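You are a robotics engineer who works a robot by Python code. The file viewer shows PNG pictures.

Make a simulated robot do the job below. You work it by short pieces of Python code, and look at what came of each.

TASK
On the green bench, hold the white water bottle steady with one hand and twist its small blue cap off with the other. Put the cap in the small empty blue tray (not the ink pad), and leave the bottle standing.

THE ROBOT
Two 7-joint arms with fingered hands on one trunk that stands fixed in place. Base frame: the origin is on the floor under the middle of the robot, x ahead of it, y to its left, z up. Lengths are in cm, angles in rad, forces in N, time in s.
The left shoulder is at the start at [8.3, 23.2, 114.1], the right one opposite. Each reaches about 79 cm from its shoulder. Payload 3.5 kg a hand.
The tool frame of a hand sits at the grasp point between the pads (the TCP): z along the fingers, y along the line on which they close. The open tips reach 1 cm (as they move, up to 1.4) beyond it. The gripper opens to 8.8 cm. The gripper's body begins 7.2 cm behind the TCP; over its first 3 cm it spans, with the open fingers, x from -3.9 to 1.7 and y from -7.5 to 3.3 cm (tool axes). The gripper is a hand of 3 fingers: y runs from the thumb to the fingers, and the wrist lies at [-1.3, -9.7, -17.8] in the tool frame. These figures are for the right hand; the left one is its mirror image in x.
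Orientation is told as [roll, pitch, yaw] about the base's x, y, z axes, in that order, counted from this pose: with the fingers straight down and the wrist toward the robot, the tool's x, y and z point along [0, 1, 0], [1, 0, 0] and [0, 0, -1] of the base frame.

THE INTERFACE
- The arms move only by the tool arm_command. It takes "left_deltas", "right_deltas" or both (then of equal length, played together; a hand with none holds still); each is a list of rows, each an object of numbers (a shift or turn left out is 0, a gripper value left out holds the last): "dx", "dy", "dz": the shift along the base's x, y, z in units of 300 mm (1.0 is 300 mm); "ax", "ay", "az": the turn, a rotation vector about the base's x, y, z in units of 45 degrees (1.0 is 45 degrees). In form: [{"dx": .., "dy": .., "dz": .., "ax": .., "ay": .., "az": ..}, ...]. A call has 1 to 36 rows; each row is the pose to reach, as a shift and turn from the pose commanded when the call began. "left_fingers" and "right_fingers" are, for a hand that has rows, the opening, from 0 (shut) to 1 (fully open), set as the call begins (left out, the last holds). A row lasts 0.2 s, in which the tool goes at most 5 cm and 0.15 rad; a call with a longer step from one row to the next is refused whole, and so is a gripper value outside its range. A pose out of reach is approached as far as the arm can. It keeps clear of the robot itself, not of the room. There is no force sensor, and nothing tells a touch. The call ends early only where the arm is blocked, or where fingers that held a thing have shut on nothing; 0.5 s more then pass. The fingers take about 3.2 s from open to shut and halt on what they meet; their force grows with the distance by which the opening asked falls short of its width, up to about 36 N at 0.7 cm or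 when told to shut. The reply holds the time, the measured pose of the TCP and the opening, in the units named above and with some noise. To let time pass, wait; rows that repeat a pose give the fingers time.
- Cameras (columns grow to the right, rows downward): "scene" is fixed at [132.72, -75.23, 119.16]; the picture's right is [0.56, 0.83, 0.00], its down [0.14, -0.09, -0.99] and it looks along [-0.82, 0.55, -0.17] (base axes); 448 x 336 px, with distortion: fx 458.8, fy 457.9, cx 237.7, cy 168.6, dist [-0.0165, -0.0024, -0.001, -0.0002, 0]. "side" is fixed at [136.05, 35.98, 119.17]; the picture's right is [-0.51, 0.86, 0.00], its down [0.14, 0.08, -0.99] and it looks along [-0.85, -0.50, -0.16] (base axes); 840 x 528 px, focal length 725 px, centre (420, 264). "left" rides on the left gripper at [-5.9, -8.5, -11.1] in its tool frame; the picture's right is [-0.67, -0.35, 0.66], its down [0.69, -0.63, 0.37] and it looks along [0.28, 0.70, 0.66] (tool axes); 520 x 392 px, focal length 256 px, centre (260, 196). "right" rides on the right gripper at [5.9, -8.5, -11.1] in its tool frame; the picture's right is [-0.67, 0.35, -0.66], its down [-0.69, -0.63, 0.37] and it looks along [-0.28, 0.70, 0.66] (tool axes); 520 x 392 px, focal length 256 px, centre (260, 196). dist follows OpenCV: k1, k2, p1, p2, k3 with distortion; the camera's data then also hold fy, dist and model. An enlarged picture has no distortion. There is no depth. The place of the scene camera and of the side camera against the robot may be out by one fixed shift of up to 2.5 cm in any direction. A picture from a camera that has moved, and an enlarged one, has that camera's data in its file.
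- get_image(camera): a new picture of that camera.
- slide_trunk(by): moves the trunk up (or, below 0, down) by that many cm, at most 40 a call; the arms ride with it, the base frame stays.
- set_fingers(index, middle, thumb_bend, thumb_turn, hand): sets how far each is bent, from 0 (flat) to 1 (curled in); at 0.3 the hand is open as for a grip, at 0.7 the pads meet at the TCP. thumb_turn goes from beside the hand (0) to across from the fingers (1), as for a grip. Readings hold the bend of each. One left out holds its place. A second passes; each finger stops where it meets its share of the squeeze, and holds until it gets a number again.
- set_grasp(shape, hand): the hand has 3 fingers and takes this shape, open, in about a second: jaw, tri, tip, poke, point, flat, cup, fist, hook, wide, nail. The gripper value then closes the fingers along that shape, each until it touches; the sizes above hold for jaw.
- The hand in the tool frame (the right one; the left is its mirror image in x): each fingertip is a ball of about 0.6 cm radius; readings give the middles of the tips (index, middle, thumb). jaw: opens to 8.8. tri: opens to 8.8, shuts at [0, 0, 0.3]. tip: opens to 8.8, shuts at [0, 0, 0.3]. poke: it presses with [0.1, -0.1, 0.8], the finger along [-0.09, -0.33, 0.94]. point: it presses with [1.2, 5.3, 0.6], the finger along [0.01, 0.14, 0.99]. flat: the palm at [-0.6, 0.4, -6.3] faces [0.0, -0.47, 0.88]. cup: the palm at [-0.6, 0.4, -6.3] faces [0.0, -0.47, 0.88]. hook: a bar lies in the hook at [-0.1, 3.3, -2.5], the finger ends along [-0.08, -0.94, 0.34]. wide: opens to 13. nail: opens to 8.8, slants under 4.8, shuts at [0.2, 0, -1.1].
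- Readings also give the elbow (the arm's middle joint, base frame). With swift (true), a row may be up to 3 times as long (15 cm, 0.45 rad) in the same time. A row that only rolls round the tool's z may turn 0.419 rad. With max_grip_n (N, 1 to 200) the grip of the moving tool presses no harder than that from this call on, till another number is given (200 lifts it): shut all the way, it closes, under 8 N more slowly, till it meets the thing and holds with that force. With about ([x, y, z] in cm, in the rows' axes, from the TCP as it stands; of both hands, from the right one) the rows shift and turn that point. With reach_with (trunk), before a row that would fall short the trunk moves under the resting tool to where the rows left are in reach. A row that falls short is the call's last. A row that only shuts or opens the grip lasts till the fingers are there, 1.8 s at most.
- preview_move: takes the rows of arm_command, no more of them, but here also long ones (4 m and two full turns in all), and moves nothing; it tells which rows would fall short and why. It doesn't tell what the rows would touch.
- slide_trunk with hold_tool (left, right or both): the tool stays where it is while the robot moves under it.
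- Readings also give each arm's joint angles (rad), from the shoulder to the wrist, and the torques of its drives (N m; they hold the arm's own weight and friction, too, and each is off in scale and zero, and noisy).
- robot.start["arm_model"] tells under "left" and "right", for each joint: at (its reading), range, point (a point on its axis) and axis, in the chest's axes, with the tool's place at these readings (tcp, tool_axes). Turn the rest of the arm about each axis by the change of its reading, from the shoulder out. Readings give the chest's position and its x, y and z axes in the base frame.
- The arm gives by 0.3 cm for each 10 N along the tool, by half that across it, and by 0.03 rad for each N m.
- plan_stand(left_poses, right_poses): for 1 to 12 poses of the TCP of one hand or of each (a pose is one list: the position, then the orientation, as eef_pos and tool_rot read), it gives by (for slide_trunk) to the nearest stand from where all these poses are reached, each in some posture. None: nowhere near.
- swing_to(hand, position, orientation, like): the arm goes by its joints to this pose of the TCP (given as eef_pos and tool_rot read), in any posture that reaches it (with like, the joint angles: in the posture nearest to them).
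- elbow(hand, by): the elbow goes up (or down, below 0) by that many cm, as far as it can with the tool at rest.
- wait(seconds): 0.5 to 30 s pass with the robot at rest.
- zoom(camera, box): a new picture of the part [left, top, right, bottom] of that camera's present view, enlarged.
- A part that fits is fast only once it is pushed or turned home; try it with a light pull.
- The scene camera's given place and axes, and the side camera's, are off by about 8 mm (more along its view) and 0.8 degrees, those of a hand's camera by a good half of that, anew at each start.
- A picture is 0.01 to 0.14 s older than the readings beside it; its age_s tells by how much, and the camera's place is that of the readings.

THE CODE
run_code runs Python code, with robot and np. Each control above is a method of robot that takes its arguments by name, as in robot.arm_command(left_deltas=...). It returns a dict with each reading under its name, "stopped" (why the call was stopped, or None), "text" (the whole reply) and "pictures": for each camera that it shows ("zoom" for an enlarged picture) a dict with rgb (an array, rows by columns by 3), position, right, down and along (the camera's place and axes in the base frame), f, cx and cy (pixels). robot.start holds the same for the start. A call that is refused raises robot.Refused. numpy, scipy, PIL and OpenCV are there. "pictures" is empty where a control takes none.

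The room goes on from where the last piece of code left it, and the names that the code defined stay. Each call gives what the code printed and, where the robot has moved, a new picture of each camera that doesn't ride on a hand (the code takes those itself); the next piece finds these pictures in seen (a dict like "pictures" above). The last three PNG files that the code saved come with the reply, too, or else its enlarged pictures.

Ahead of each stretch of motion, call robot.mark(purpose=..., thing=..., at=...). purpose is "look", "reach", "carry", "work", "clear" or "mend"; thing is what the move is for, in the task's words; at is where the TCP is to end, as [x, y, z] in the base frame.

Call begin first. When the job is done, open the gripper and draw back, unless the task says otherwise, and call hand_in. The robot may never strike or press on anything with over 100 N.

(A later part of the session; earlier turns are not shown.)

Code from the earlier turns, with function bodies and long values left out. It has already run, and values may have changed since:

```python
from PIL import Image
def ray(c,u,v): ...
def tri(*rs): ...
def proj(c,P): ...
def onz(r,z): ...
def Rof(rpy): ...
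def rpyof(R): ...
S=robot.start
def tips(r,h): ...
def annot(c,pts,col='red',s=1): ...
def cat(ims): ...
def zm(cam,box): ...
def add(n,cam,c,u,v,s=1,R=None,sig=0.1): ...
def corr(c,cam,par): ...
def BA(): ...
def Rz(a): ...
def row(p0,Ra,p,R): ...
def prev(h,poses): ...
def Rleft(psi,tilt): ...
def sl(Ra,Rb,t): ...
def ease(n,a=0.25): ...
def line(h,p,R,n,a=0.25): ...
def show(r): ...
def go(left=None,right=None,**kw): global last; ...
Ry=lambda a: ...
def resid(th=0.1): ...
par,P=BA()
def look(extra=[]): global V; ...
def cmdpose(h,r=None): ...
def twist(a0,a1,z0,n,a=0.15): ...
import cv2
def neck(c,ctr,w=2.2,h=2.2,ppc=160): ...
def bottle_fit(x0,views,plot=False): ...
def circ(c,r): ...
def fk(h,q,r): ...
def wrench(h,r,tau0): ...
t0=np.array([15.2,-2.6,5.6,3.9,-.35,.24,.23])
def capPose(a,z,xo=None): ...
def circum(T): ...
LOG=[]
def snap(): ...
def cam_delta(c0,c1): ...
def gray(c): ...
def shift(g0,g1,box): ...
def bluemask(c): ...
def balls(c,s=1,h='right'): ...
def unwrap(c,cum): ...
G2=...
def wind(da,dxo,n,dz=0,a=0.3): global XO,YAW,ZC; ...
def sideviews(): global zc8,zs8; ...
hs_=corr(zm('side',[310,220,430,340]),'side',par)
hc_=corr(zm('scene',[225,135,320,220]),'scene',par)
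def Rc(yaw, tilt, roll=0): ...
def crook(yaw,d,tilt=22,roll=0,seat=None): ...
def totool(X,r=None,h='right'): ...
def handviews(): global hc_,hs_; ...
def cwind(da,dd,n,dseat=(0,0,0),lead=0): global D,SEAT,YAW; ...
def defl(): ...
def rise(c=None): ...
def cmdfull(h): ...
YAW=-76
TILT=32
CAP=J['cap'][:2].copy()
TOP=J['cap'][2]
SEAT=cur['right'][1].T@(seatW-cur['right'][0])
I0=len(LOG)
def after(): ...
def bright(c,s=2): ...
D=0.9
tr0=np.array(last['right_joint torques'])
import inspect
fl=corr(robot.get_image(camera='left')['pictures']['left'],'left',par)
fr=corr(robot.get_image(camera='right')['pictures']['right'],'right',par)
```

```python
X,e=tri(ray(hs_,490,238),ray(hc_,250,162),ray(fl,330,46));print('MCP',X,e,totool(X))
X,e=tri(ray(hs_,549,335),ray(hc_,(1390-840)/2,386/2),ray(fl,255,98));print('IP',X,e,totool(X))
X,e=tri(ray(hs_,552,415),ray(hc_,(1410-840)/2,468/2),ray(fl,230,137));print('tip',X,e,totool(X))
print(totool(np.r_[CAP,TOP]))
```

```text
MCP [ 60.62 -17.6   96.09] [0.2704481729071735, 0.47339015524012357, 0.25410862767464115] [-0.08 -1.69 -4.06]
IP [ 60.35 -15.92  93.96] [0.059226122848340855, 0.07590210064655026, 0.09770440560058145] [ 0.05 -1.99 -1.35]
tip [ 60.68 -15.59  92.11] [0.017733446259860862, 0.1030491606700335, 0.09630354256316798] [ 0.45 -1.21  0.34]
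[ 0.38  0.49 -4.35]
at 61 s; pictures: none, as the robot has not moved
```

```python
def cw(da,dd,n,dseat=(0,0,0),lead=0,dt=0):
    global YAW,D,SEAT,TILT
    e=ease(n,0.3);ds=np.array(dseat,float)
    ta=np.r_[np.zeros(lead),ease(n-lead,0.3)]
    ps=[crook(YAW+da*a,D+dd*t,TILT+dt*t,seat=SEAT+ds*a) for t,a in zip(e,ta)]
    robot.mark(purpose='work',thing='small blue cap',at=[float(x) for x in ps[-1][0]])
    r=go(right=ps);YAW+=da;D+=dd;SEAT=SEAT+ds;TILT+=dt
    after();print('cap in tool',totool(np.r_[CAP,TOP]),'YAW',YAW,'D',D,'SEAT',SEAT)
print(YAW,D,TILT,SEAT,CAP,TOP)
cw(8,-2.7,9,lead=5)
```

```text
-76 0.9 32 [ 0.34  0.12 -5.13] [ 61.54 -19.43] 95.17393470230206
t 63.6 stopped None chest [1.97, -0.0, 112.49]
left [61.42, -19.76, 86.32] [-1.18, 0.011, 0.351] cmd [ 61.49 -19.65  86.2 ] [-1.19  0.01  0.34] gap 3.99 
   tips [[-0.6, 2.97, 0.29], [0.84, 3.13, 0.29], [-0.19, -3.0, 0.2]] bend [0.48, 0.46, 0.55, 0.99] 
   q [1.094, 0.016, -0.941, 1.056, -0.066, -0.7, 2.604] tau [13.8, -3.3, 4.14, 4.41, -0.04, 0.33, 0.15] elbow [30.97, 16.89, 94.28]
right [60.26, -16.92, 90.3] [0.024, 0.528, -1.19] cmd [ 60.16 -16.95  89.09] [ 0.    0.56 -1.19] gap 8.14 
   tips [[0.94, 7.74, -1.55], [-0.88, 8.5, -1.31], [0.77, -1.71, 0.41]] bend [0.03, 0.03, 0.83, 1.0] 
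   q [1.874, 0.817, -1.887, 1.248, 2.286, -1.429, 2.332] tau [-0.9, -0.62, -4.82, 0.08, -0.25, 0.24, -0.25] elbow [36.5, -33.17, 120.01]
circ (array([-2.08,  3.07]), np.float64(5.563108356980559))
wL [ 6.51 -2.87  0.31 -0.07 -0.09 -0.04] wR [-6.57  2.7  38.24 -1.21 -0.47 -0.31]
neck [0.4  0.61 0.89] 0.49120741861660466 [ 0. -7.] 0.995174
(array([-0.09, -0.02, -0.  ]), array([-0.22, -1.9 ,  2.37]))
(array([-0.69, -1.01, -0.52]), array([0.1 , 0.03, 1.21]))
cap in tool [ 0.39 -0.03 -5.62] YAW -68 D -1.8000000000000003 SEAT [ 0.34  0.12 -5.13]
at 64 s; pictures: scene, side, a.png, c.png, b.png
```

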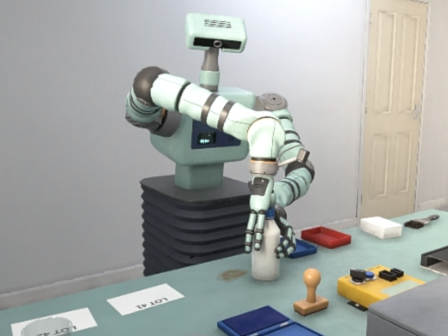

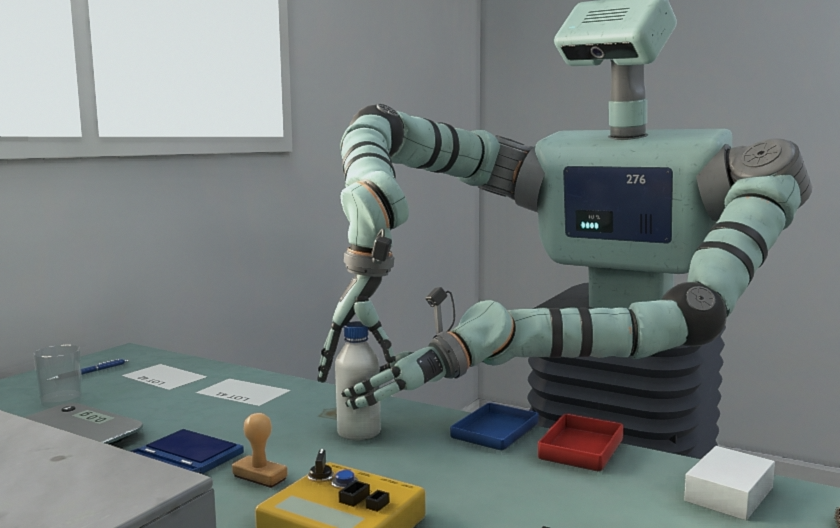

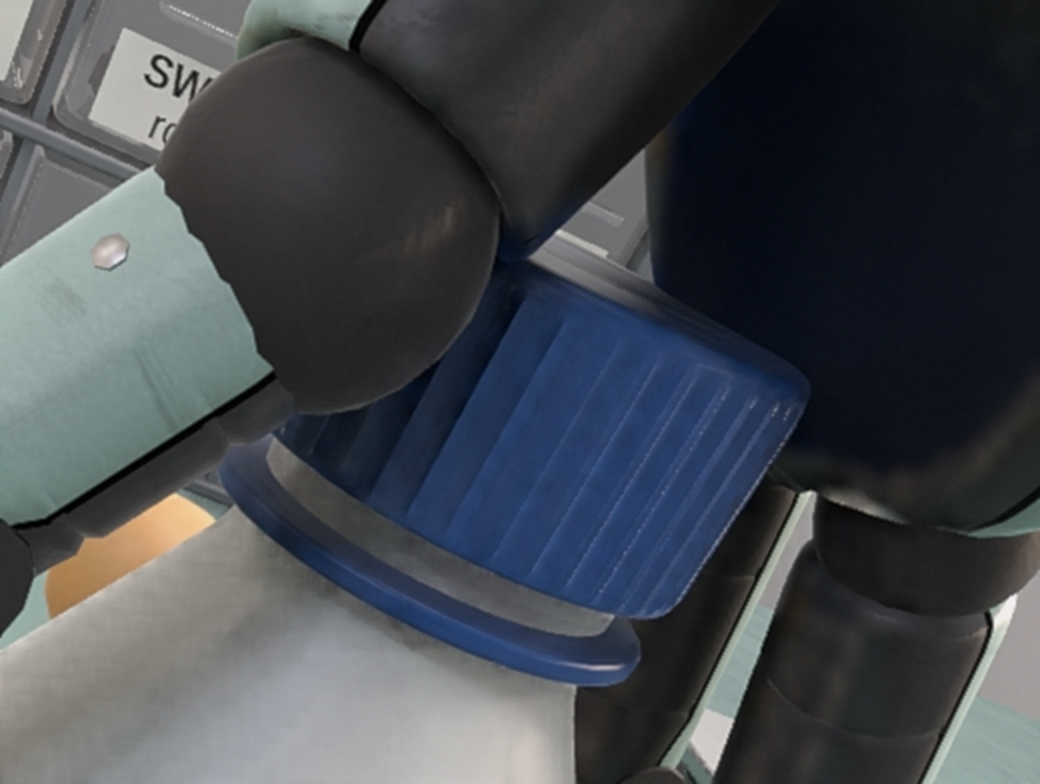

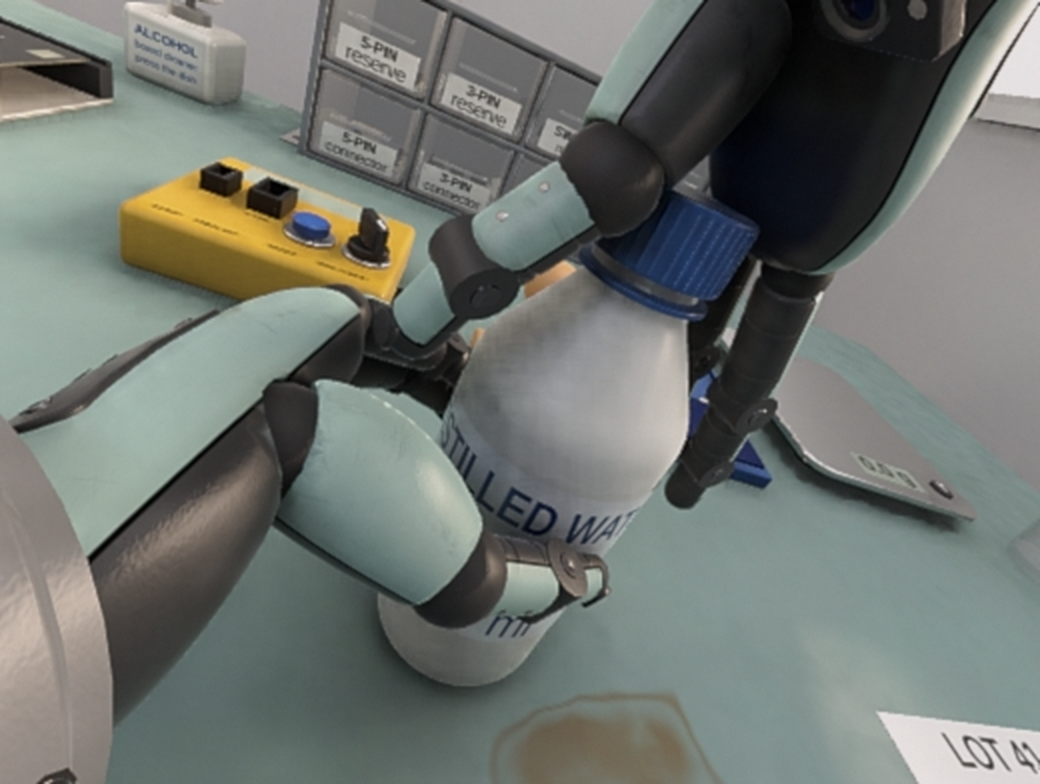

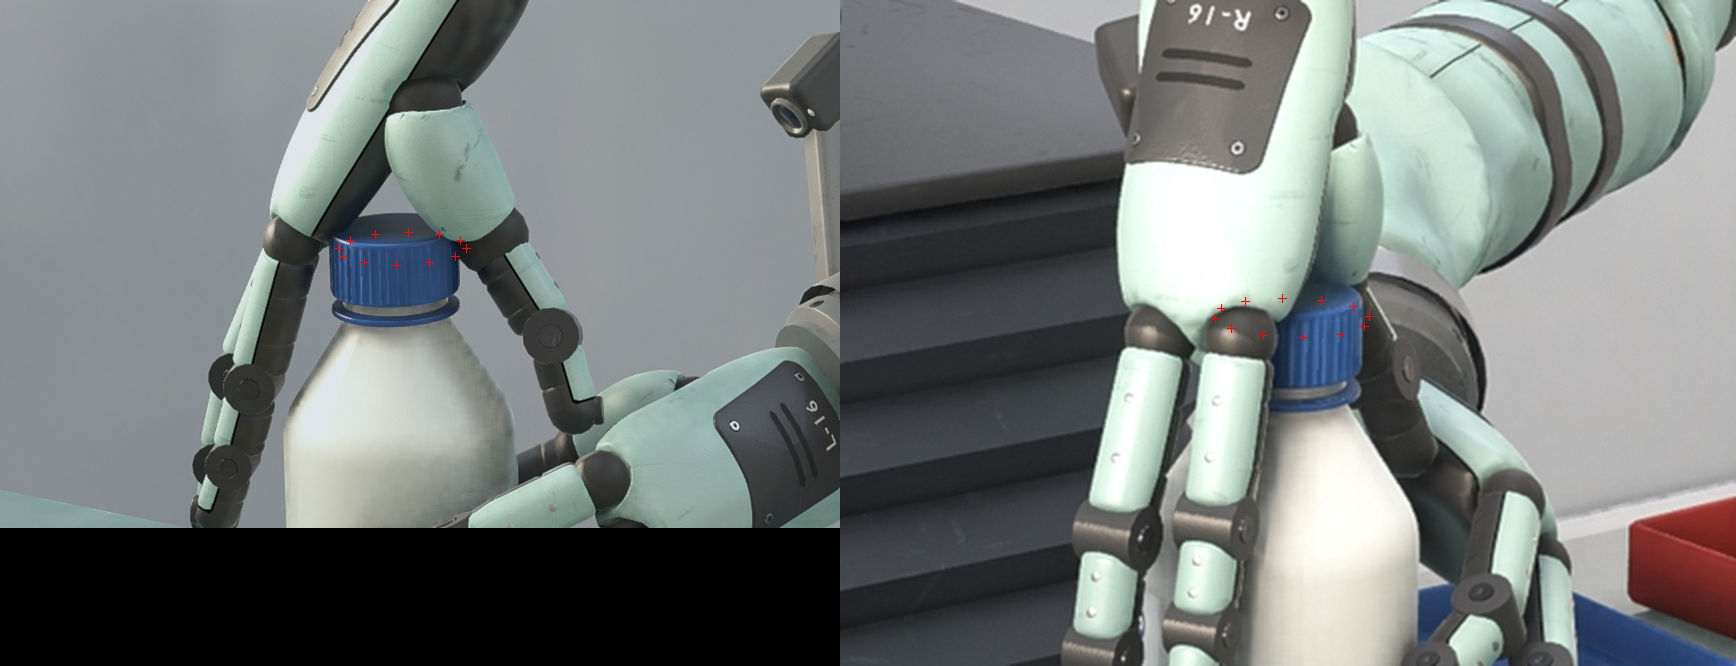

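```python
cw(14,-0.5,5,dseat=(0.12,0,0))
```

```text
t 65.1 stopped None chest [2.0, -0.02, 112.52]
left [61.45, -19.74, 86.33] [-1.178, 0.011, 0.352] cmd [ 61.49 -19.65  86.2 ] [-1.19  0.01  0.34] gap 4.01 
   tips [[-0.53, 3.1, 0.28], [0.8, 3.33, 0.32], [-0.17, -2.83, 0.17]] bend [0.47, 0.46, 0.55, 0.99] 
   q [1.098, 0.014, -0.941, 1.051, -0.065, -0.7, 2.604] tau [14.19, -3.53, 3.67, 5.07, -0.02, 0.45, 0.15] elbow [31.11, 16.81, 94.37]
right [59.7, -17.55, 90.13] [0.027, 0.506, -0.948] cmd [ 59.51 -17.43  88.59] [ 0.    0.56 -0.94] gap 8.23 
   tips [[0.94, 7.74, -1.55], [-0.88, 8.5, -1.31], [1.64, -1.77, 0.26]] bend [0.03, 0.03, 0.83, 1.0] 
   q [1.845, 0.845, -1.836, 1.278, 2.21, -1.419, 2.117] tau [-5.87, -2.55, -7.76, 1.82, 0.4, 0.3, -0.6] elbow [36.04, -33.95, 119.76]
circ (array([-2.22,  2.73]), np.float64(5.927495004053189))
wL [ 9.28 -4.17 -0.89 -0.1  -0.1  -0.06] wR [-4.15  2.67 48.27 -1.85 -0.5  -0.63]
neck [0.39 0.62 0.89] 0.4935909256564274 [ -5. -17.] 0.99622935
(array([-0.06,  0.02,  0.03]), array([ 0.82, -0.08,  4.53]))
(array([-0.96, -1.65, -0.64]), array([ 0.19, -0.12,  1.54]))
cap in tool [ 0.55 -0.17 -5.66] YAW -54 D -2.3000000000000003 SEAT [ 0.46  0.12 -5.13]
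at 65 s; pictures: scene, side, a.png, c.png, b.png
```

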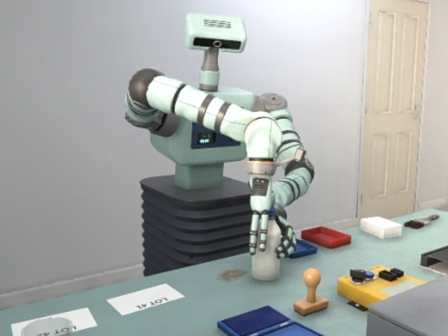

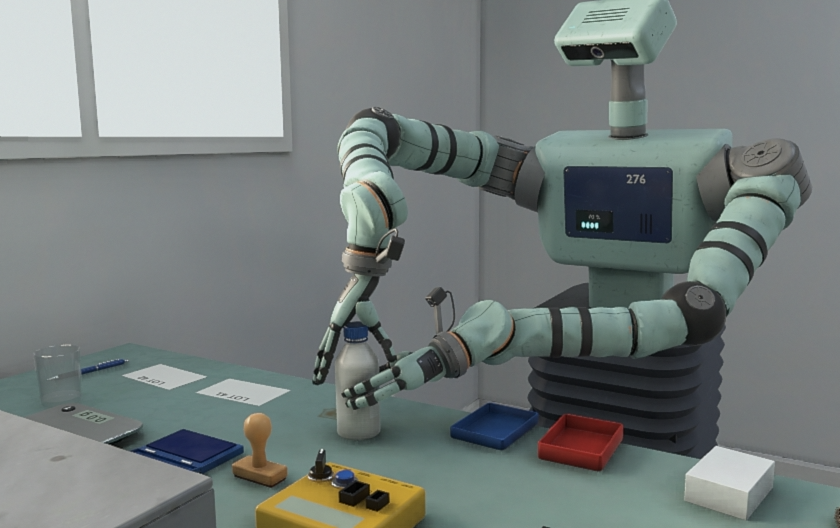

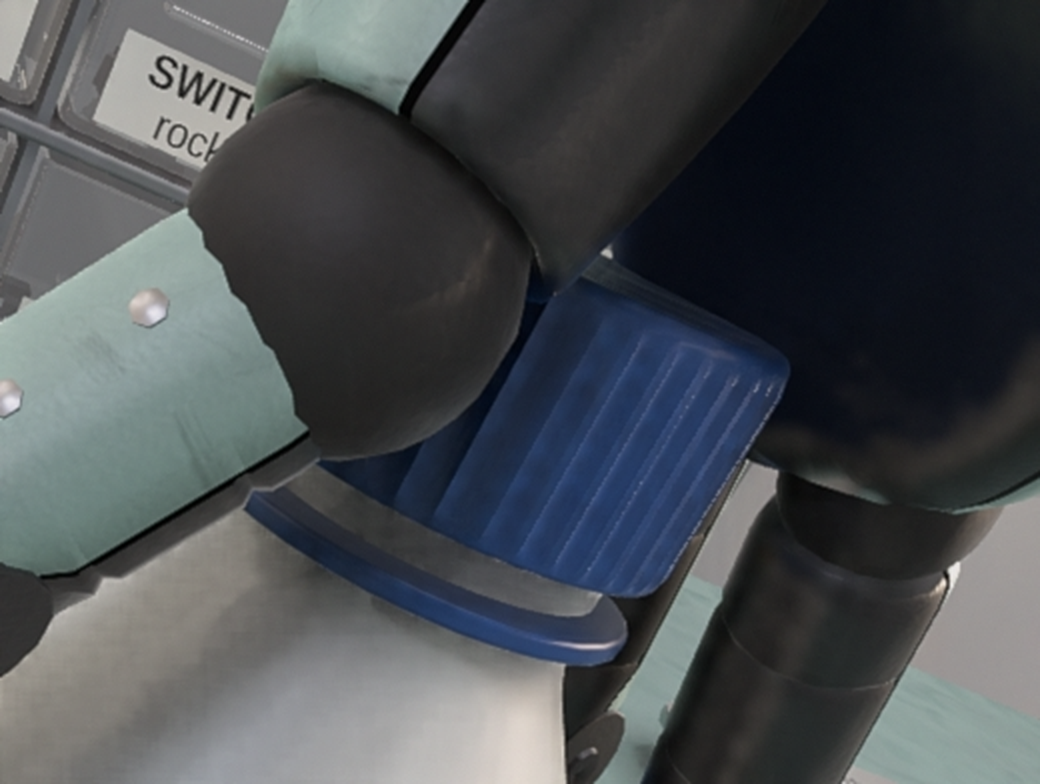

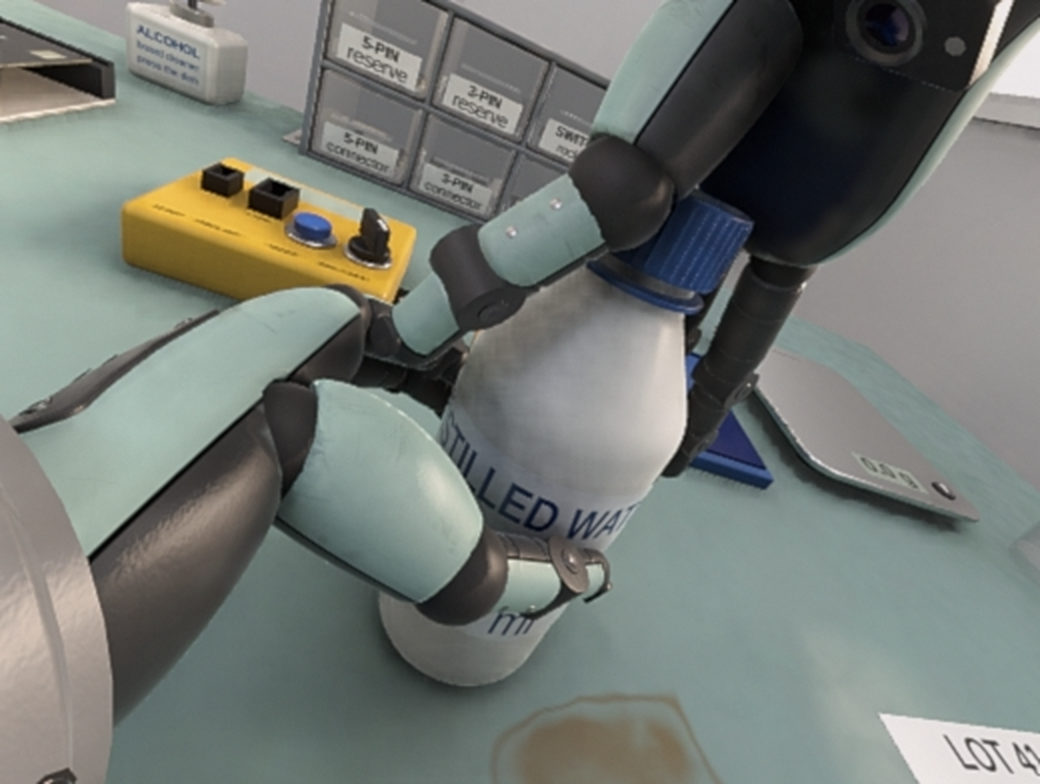

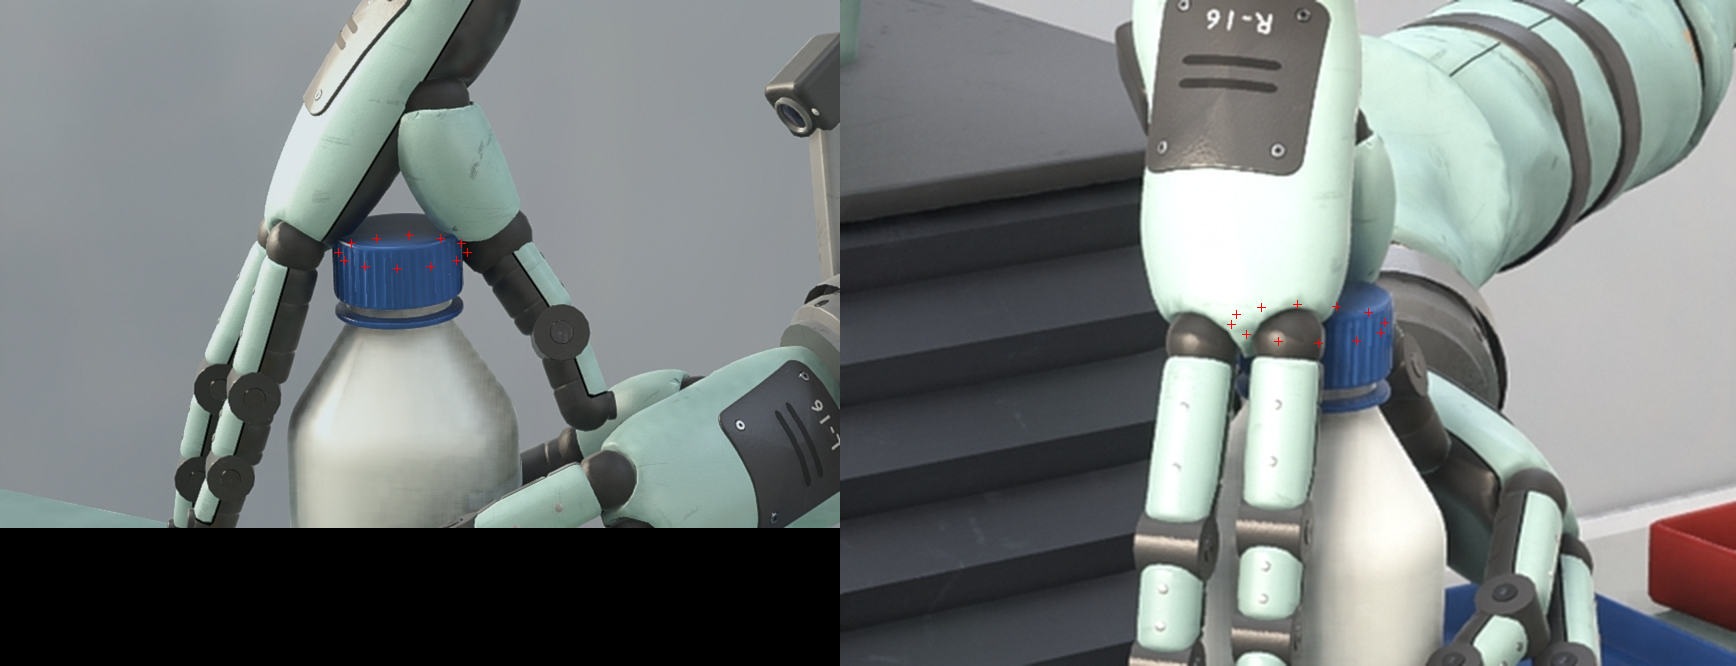

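```python
cw(10,-0.25,4,dseat=(0.12,0,0))
```

```text
t 66.2 stopped None chest [1.98, -0.04, 112.57]
left [61.46, -19.74, 86.32] [-1.178, 0.01, 0.355] cmd [ 61.49 -19.65  86.2 ] [-1.19  0.01  0.34] gap 4.03 
   tips [[-0.61, 3.14, 0.29], [0.89, 3.24, 0.4], [-0.17, -2.83, 0.17]] bend [0.47, 0.46, 0.55, 0.99] 
   q [1.096, 0.012, -0.939, 1.049, -0.07, -0.7, 2.606] tau [12.59, -5.12, 3.38, 5.06, -0.1, 0.54, 0.16] elbow [30.92, 16.56, 94.35]
right [59.47, -18.0, 90.15] [0.029, 0.495, -0.77] cmd [ 59.1  -17.9   88.34] [ 0.    0.56 -0.77] gap 8.24 
   tips [[0.94, 7.74, -1.55], [-0.88, 8.5, -1.31], [1.64, -1.77, 0.26]] bend [0.03, 0.03, 0.83, 1.0] 
   q [1.836, 0.862, -1.831, 1.293, 2.178, -1.384, 1.936] tau [-7.85, -3.64, -8.59, 1.79, 0.52, 0.09, -0.76] elbow [35.83, -34.3, 119.59]
circ (array([-2.22,  2.73]), np.float64(5.927495004053189))
wL [10.54 -2.2   1.85  0.25  0.51 -0.48] wR [-7.74  1.91 51.79 -1.73 -1.54 -0.81]
neck [0.4  0.63 0.89] 0.4921020641057965 [ -3. -21.] 0.9838275
(array([-0.04,  0.01, -0.  ]), array([ 1.97, -0.96,  6.95]))
(array([-0.87, -2.1 , -0.55]), array([ 0.37, -0.1 ,  1.81]))
cap in tool [ 0.57 -0.2  -5.59] YAW -44 D -2.5500000000000003 SEAT [ 0.58  0.12 -5.13]
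at 66 s; pictures: scene, side, a.png, c.png, b.png
```

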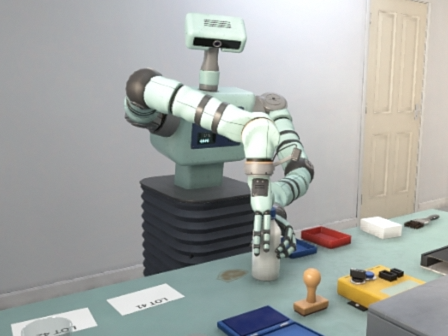

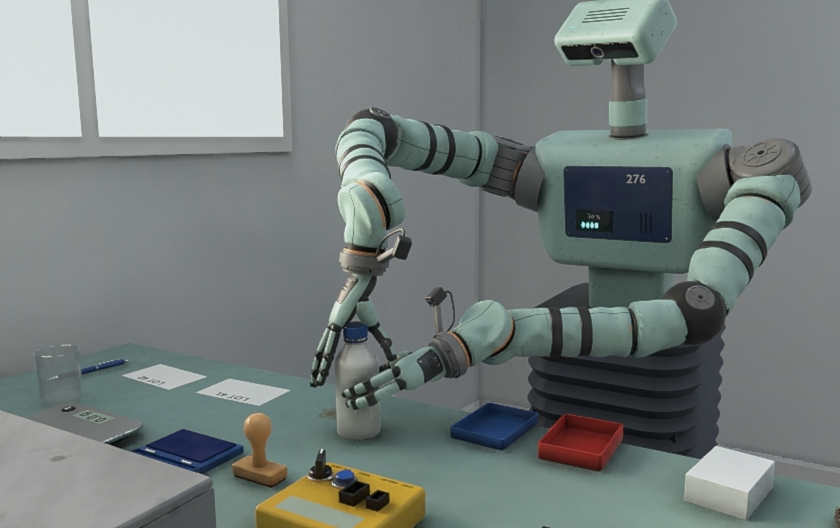

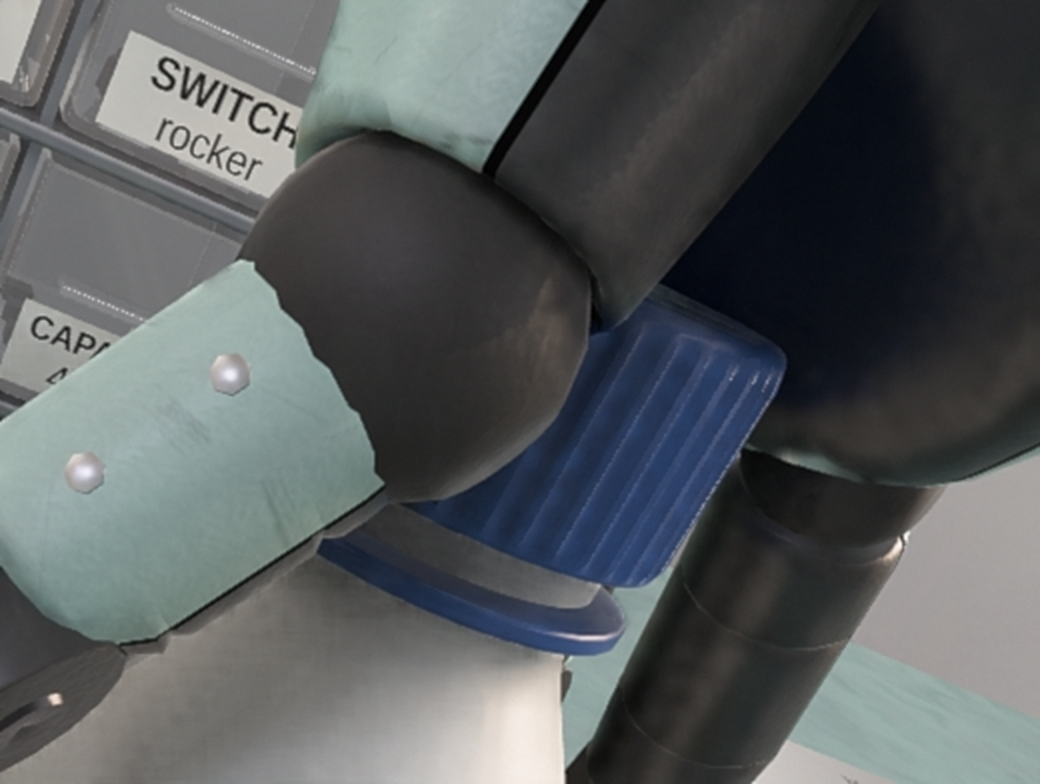

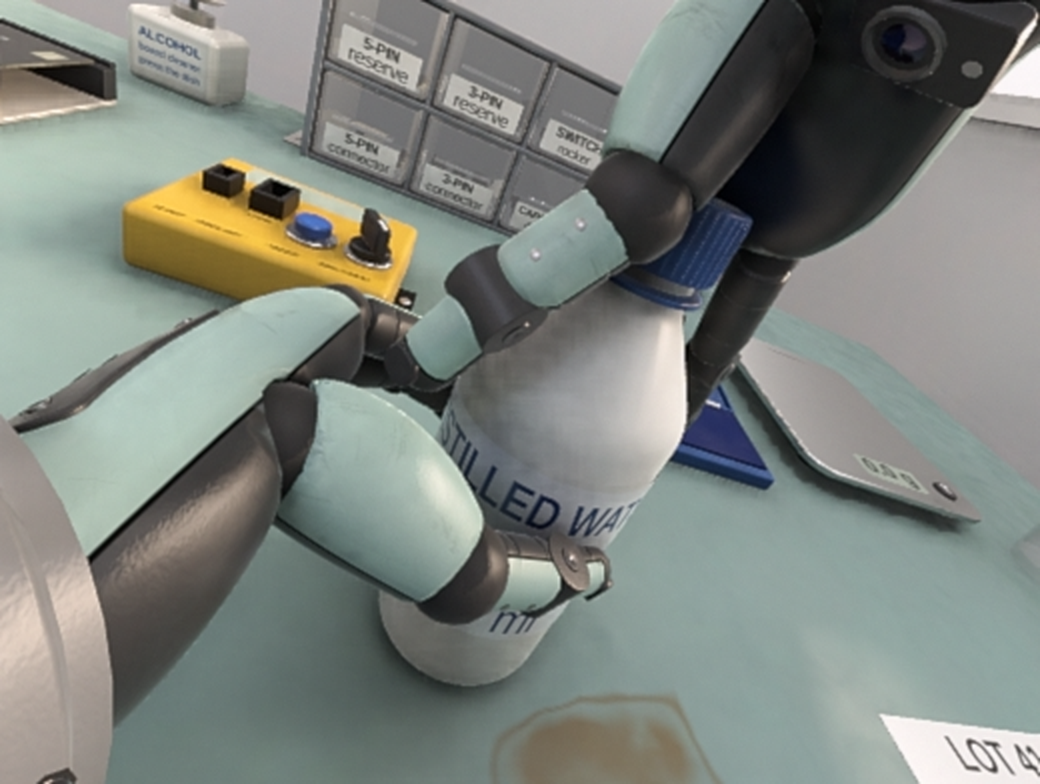

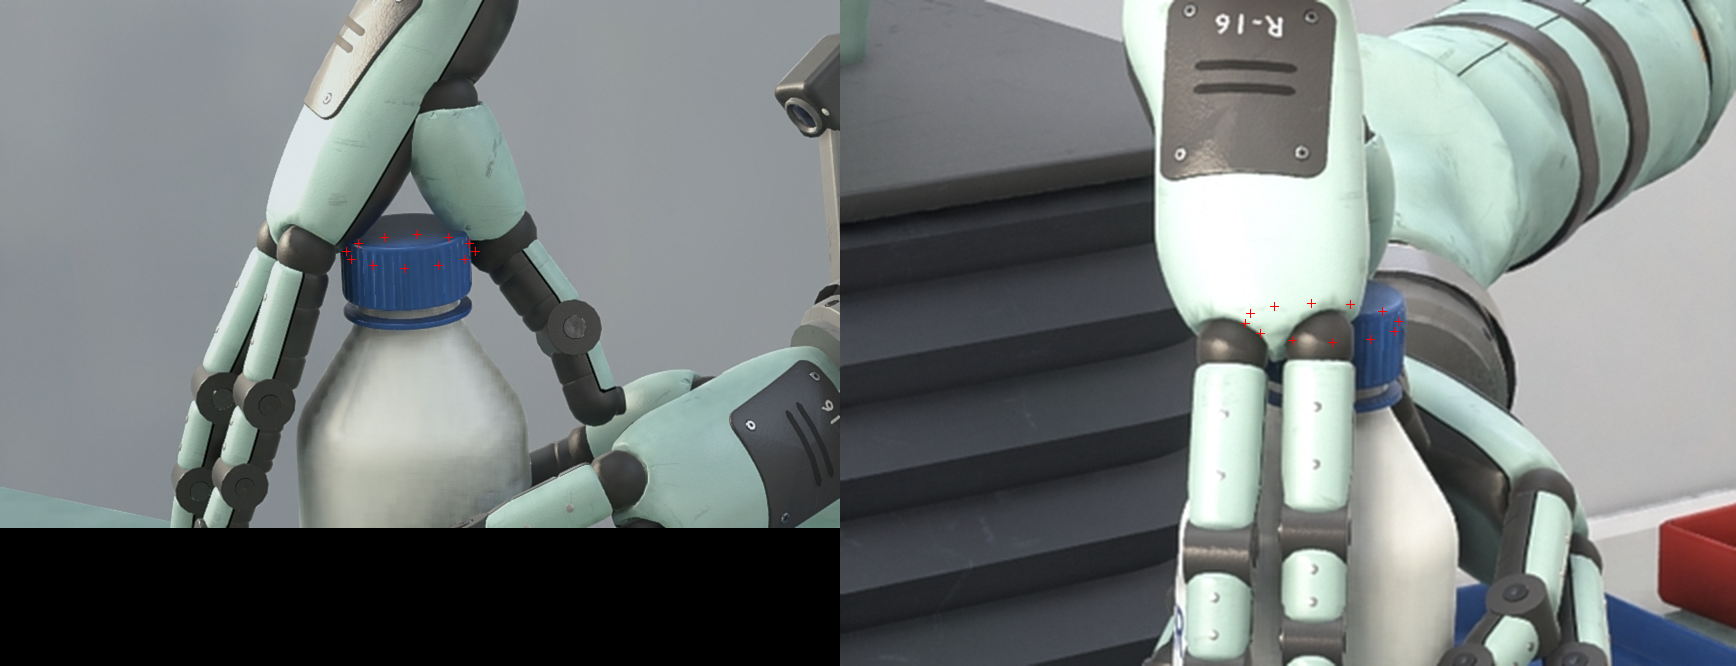

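```python
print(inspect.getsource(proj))
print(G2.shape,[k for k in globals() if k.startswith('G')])
def shift(c):
    def chrom(c):
        a=c['rgb'].astype(np.float32)+3;return np.clip(a[...,0]/a[...,2],0.5,0.95)
    a=chrom(LOG[0][1])[322:360,230:312];cc=cv2.matchTemplate(chrom(c)[270:392,190:350],a,cv2.TM_CCOEFF_NORMED)
    cc2=cv2.resize(cc,None,fx=8,fy=8,interpolation=cv2.INTER_CUBIC);j=np.unravel_index(cc2.argmax(),cc2.shape)
    return np.array([(j[1]+.5)/8-.5+190-230,(j[0]+.5)/8-.5+270-322]),cc.max()
for i in [0,20,21,22,23]: print(i,shift(LOG[i][1]))
ims=[]
for i in [20,21,22,23]:
    s,_=shift(LOG[i][1]);M=np.float32([[4,0,-4*(200+s[0])],[0,4,-4*(150+s[1])]])
    a=cv2.warpAffine(LOG[i][1]['rgb'],M,(880,800),flags=cv2.INTER_CUBIC)
    ims.append(Image.fromarray(np.clip(a*1.8,0,255).astype(np.uint8)))
cat(ims[:2]).save('a.png');cat(ims[2:]).save('b.png')
```

```text
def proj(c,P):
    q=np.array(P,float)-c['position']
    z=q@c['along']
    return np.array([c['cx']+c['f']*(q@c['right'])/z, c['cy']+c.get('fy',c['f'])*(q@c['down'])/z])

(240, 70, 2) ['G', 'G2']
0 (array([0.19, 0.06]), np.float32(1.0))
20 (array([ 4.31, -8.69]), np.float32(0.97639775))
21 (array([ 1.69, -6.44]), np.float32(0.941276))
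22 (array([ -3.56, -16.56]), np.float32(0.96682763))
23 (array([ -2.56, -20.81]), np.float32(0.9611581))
at 66 s; pictures: a.png, b.png
```

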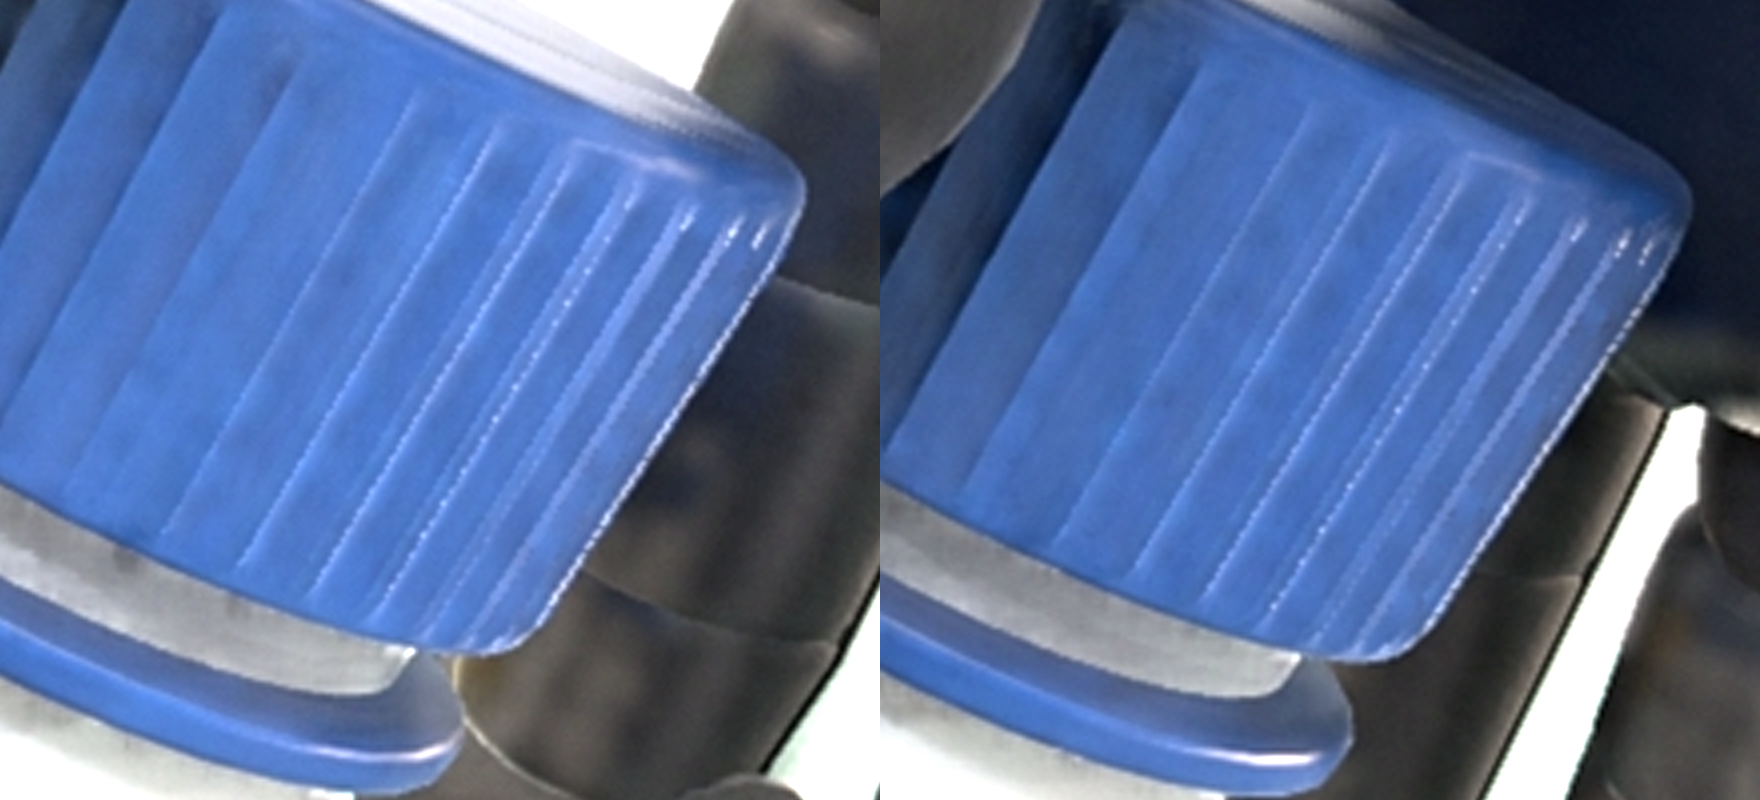

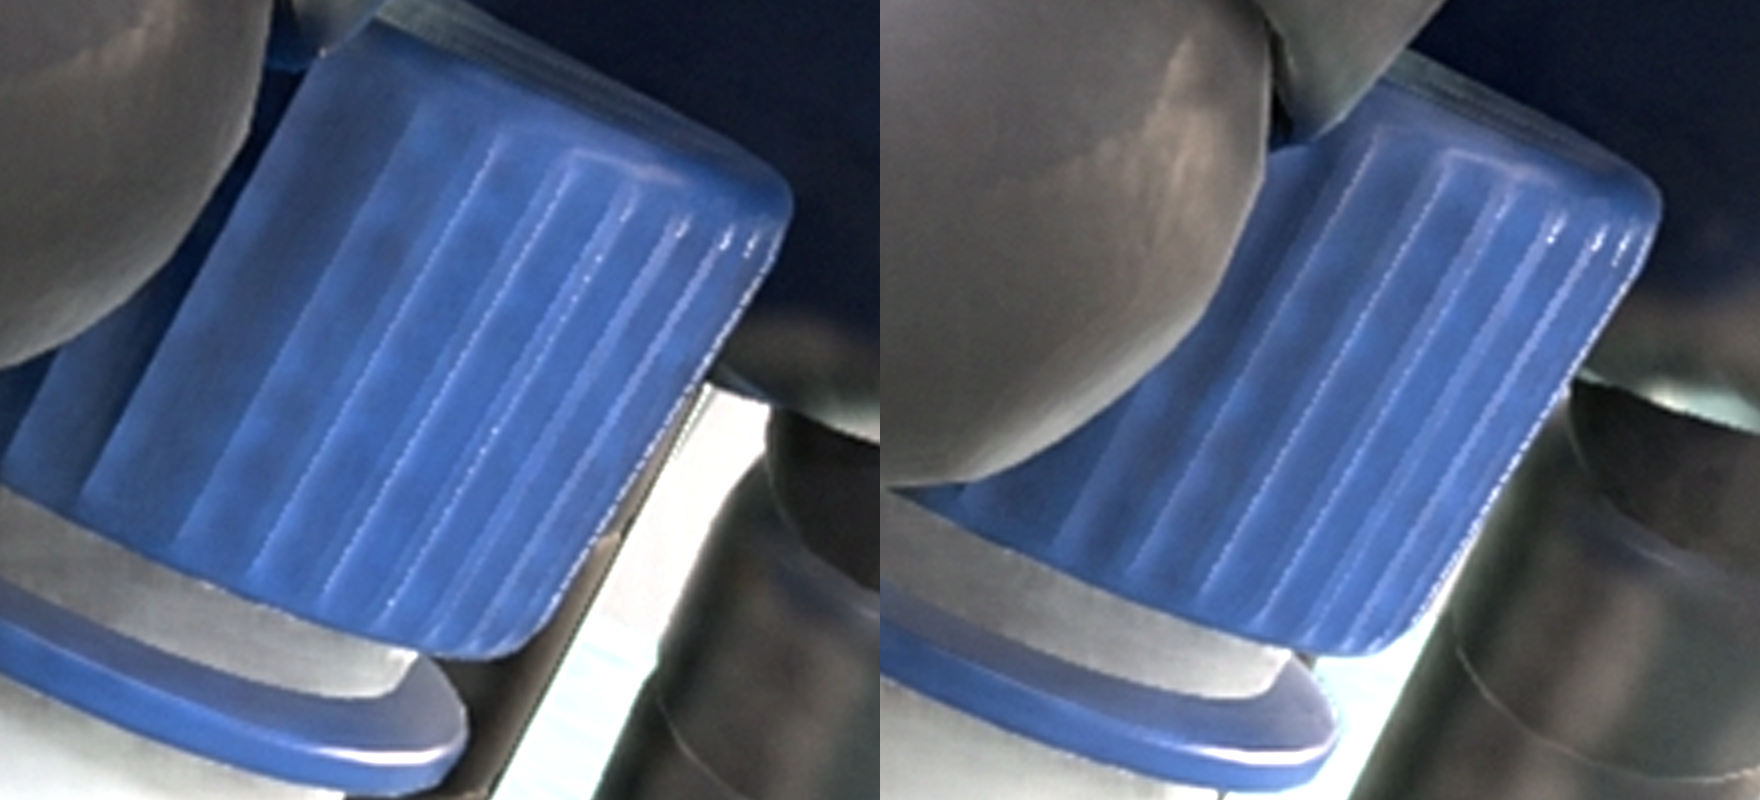

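```python
def ribs(idx):
    ims=[]
    for i in idx:
        s,_=shift(LOG[i][1]);M=np.float32([[4,0,-4*(200+s[0])],[0,4,-4*(150+s[1])]])
        a=cv2.warpAffine(LOG[i][1]['rgb'],M,(880,800),flags=cv2.INTER_CUBIC)
        ims.append(Image.fromarray(np.clip(a*1.8,0,255).astype(np.uint8)))
    return cat(ims)
def capside():
    u,v=proj(corr(S['pictures']['side'],'side',par),np.r_[CAP,94.2])
    return corr(zm('side',[int(u-24),int(v-15),int(u+24),int(v+15)]),'side',par)
CS=[capside()]
cw(13.5,0,5)
CS.append(capside())
ribs([-2,-1]).save('a.png')
cat([Image.fromarray(np.clip(c['rgb']*1.5,0,255).astype(np.uint8)) for c in CS[-2:]]).save('c.png')
```

```text
t 67.5 stopped None chest [1.98, -0.05, 112.57]
left [61.49, -19.68, 86.41] [-1.178, 0.015, 0.356] cmd [ 61.49 -19.65  86.2 ] [-1.19  0.01  0.34] gap 4.03 
   tips [[-0.55, 3.16, 0.32], [0.89, 3.24, 0.4], [-0.31, -2.86, 0.19]] bend [0.46, 0.45, 0.55, 0.98] 
   q [1.096, 0.014, -0.939, 1.051, -0.061, -0.702, 2.604] tau [13.01, -6.34, 1.56, 6.31, 0.12, 0.88, -0.13] elbow [30.92, 16.56, 94.35]
right [59.27, -18.55, 90.19] [0.033, 0.493, -0.537] cmd [ 58.81 -18.51  88.34] [ 0.    0.56 -0.53] gap 8.04 
   tips [[0.94, 7.74, -1.55], [-0.88, 8.5, -1.31], [1.45, -1.57, 0.32]] bend [0.03, 0.03, 0.84, 1.0] 
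   q [1.796, 0.887, -1.765, 1.297, 2.14, -1.379, 1.693] tau [-7.83, -5.54, -8.33, 2.31, 0.76, 0.13, -0.77] elbow [35.88, -35.55, 118.79]
circ (array([-2.15,  2.9 ]), np.float64(5.740217034280384))
wL [15.82 -3.14  0.44 -0.17  0.2  -0.19] wR [-6.61 -1.83 52.13 -1.29 -1.62 -0.84]
neck [0.78 0.86] 0.07991463906321161 [ 14. -25.] 0.7023213
(array([0.04, 0.11, 0.08]), array([1.3 , 5.09, 8.22]))
(array([-0.29, -2.36, -0.71]), array([ 0.46, -0.04,  1.85]))
cap in tool [ 0.58 -0.24 -5.51] YAW -30.5 D -2.5500000000000003 SEAT [ 0.58  0.12 -5.13]
at 68 s; pictures: scene, side, b.png, a.png, c.png
```

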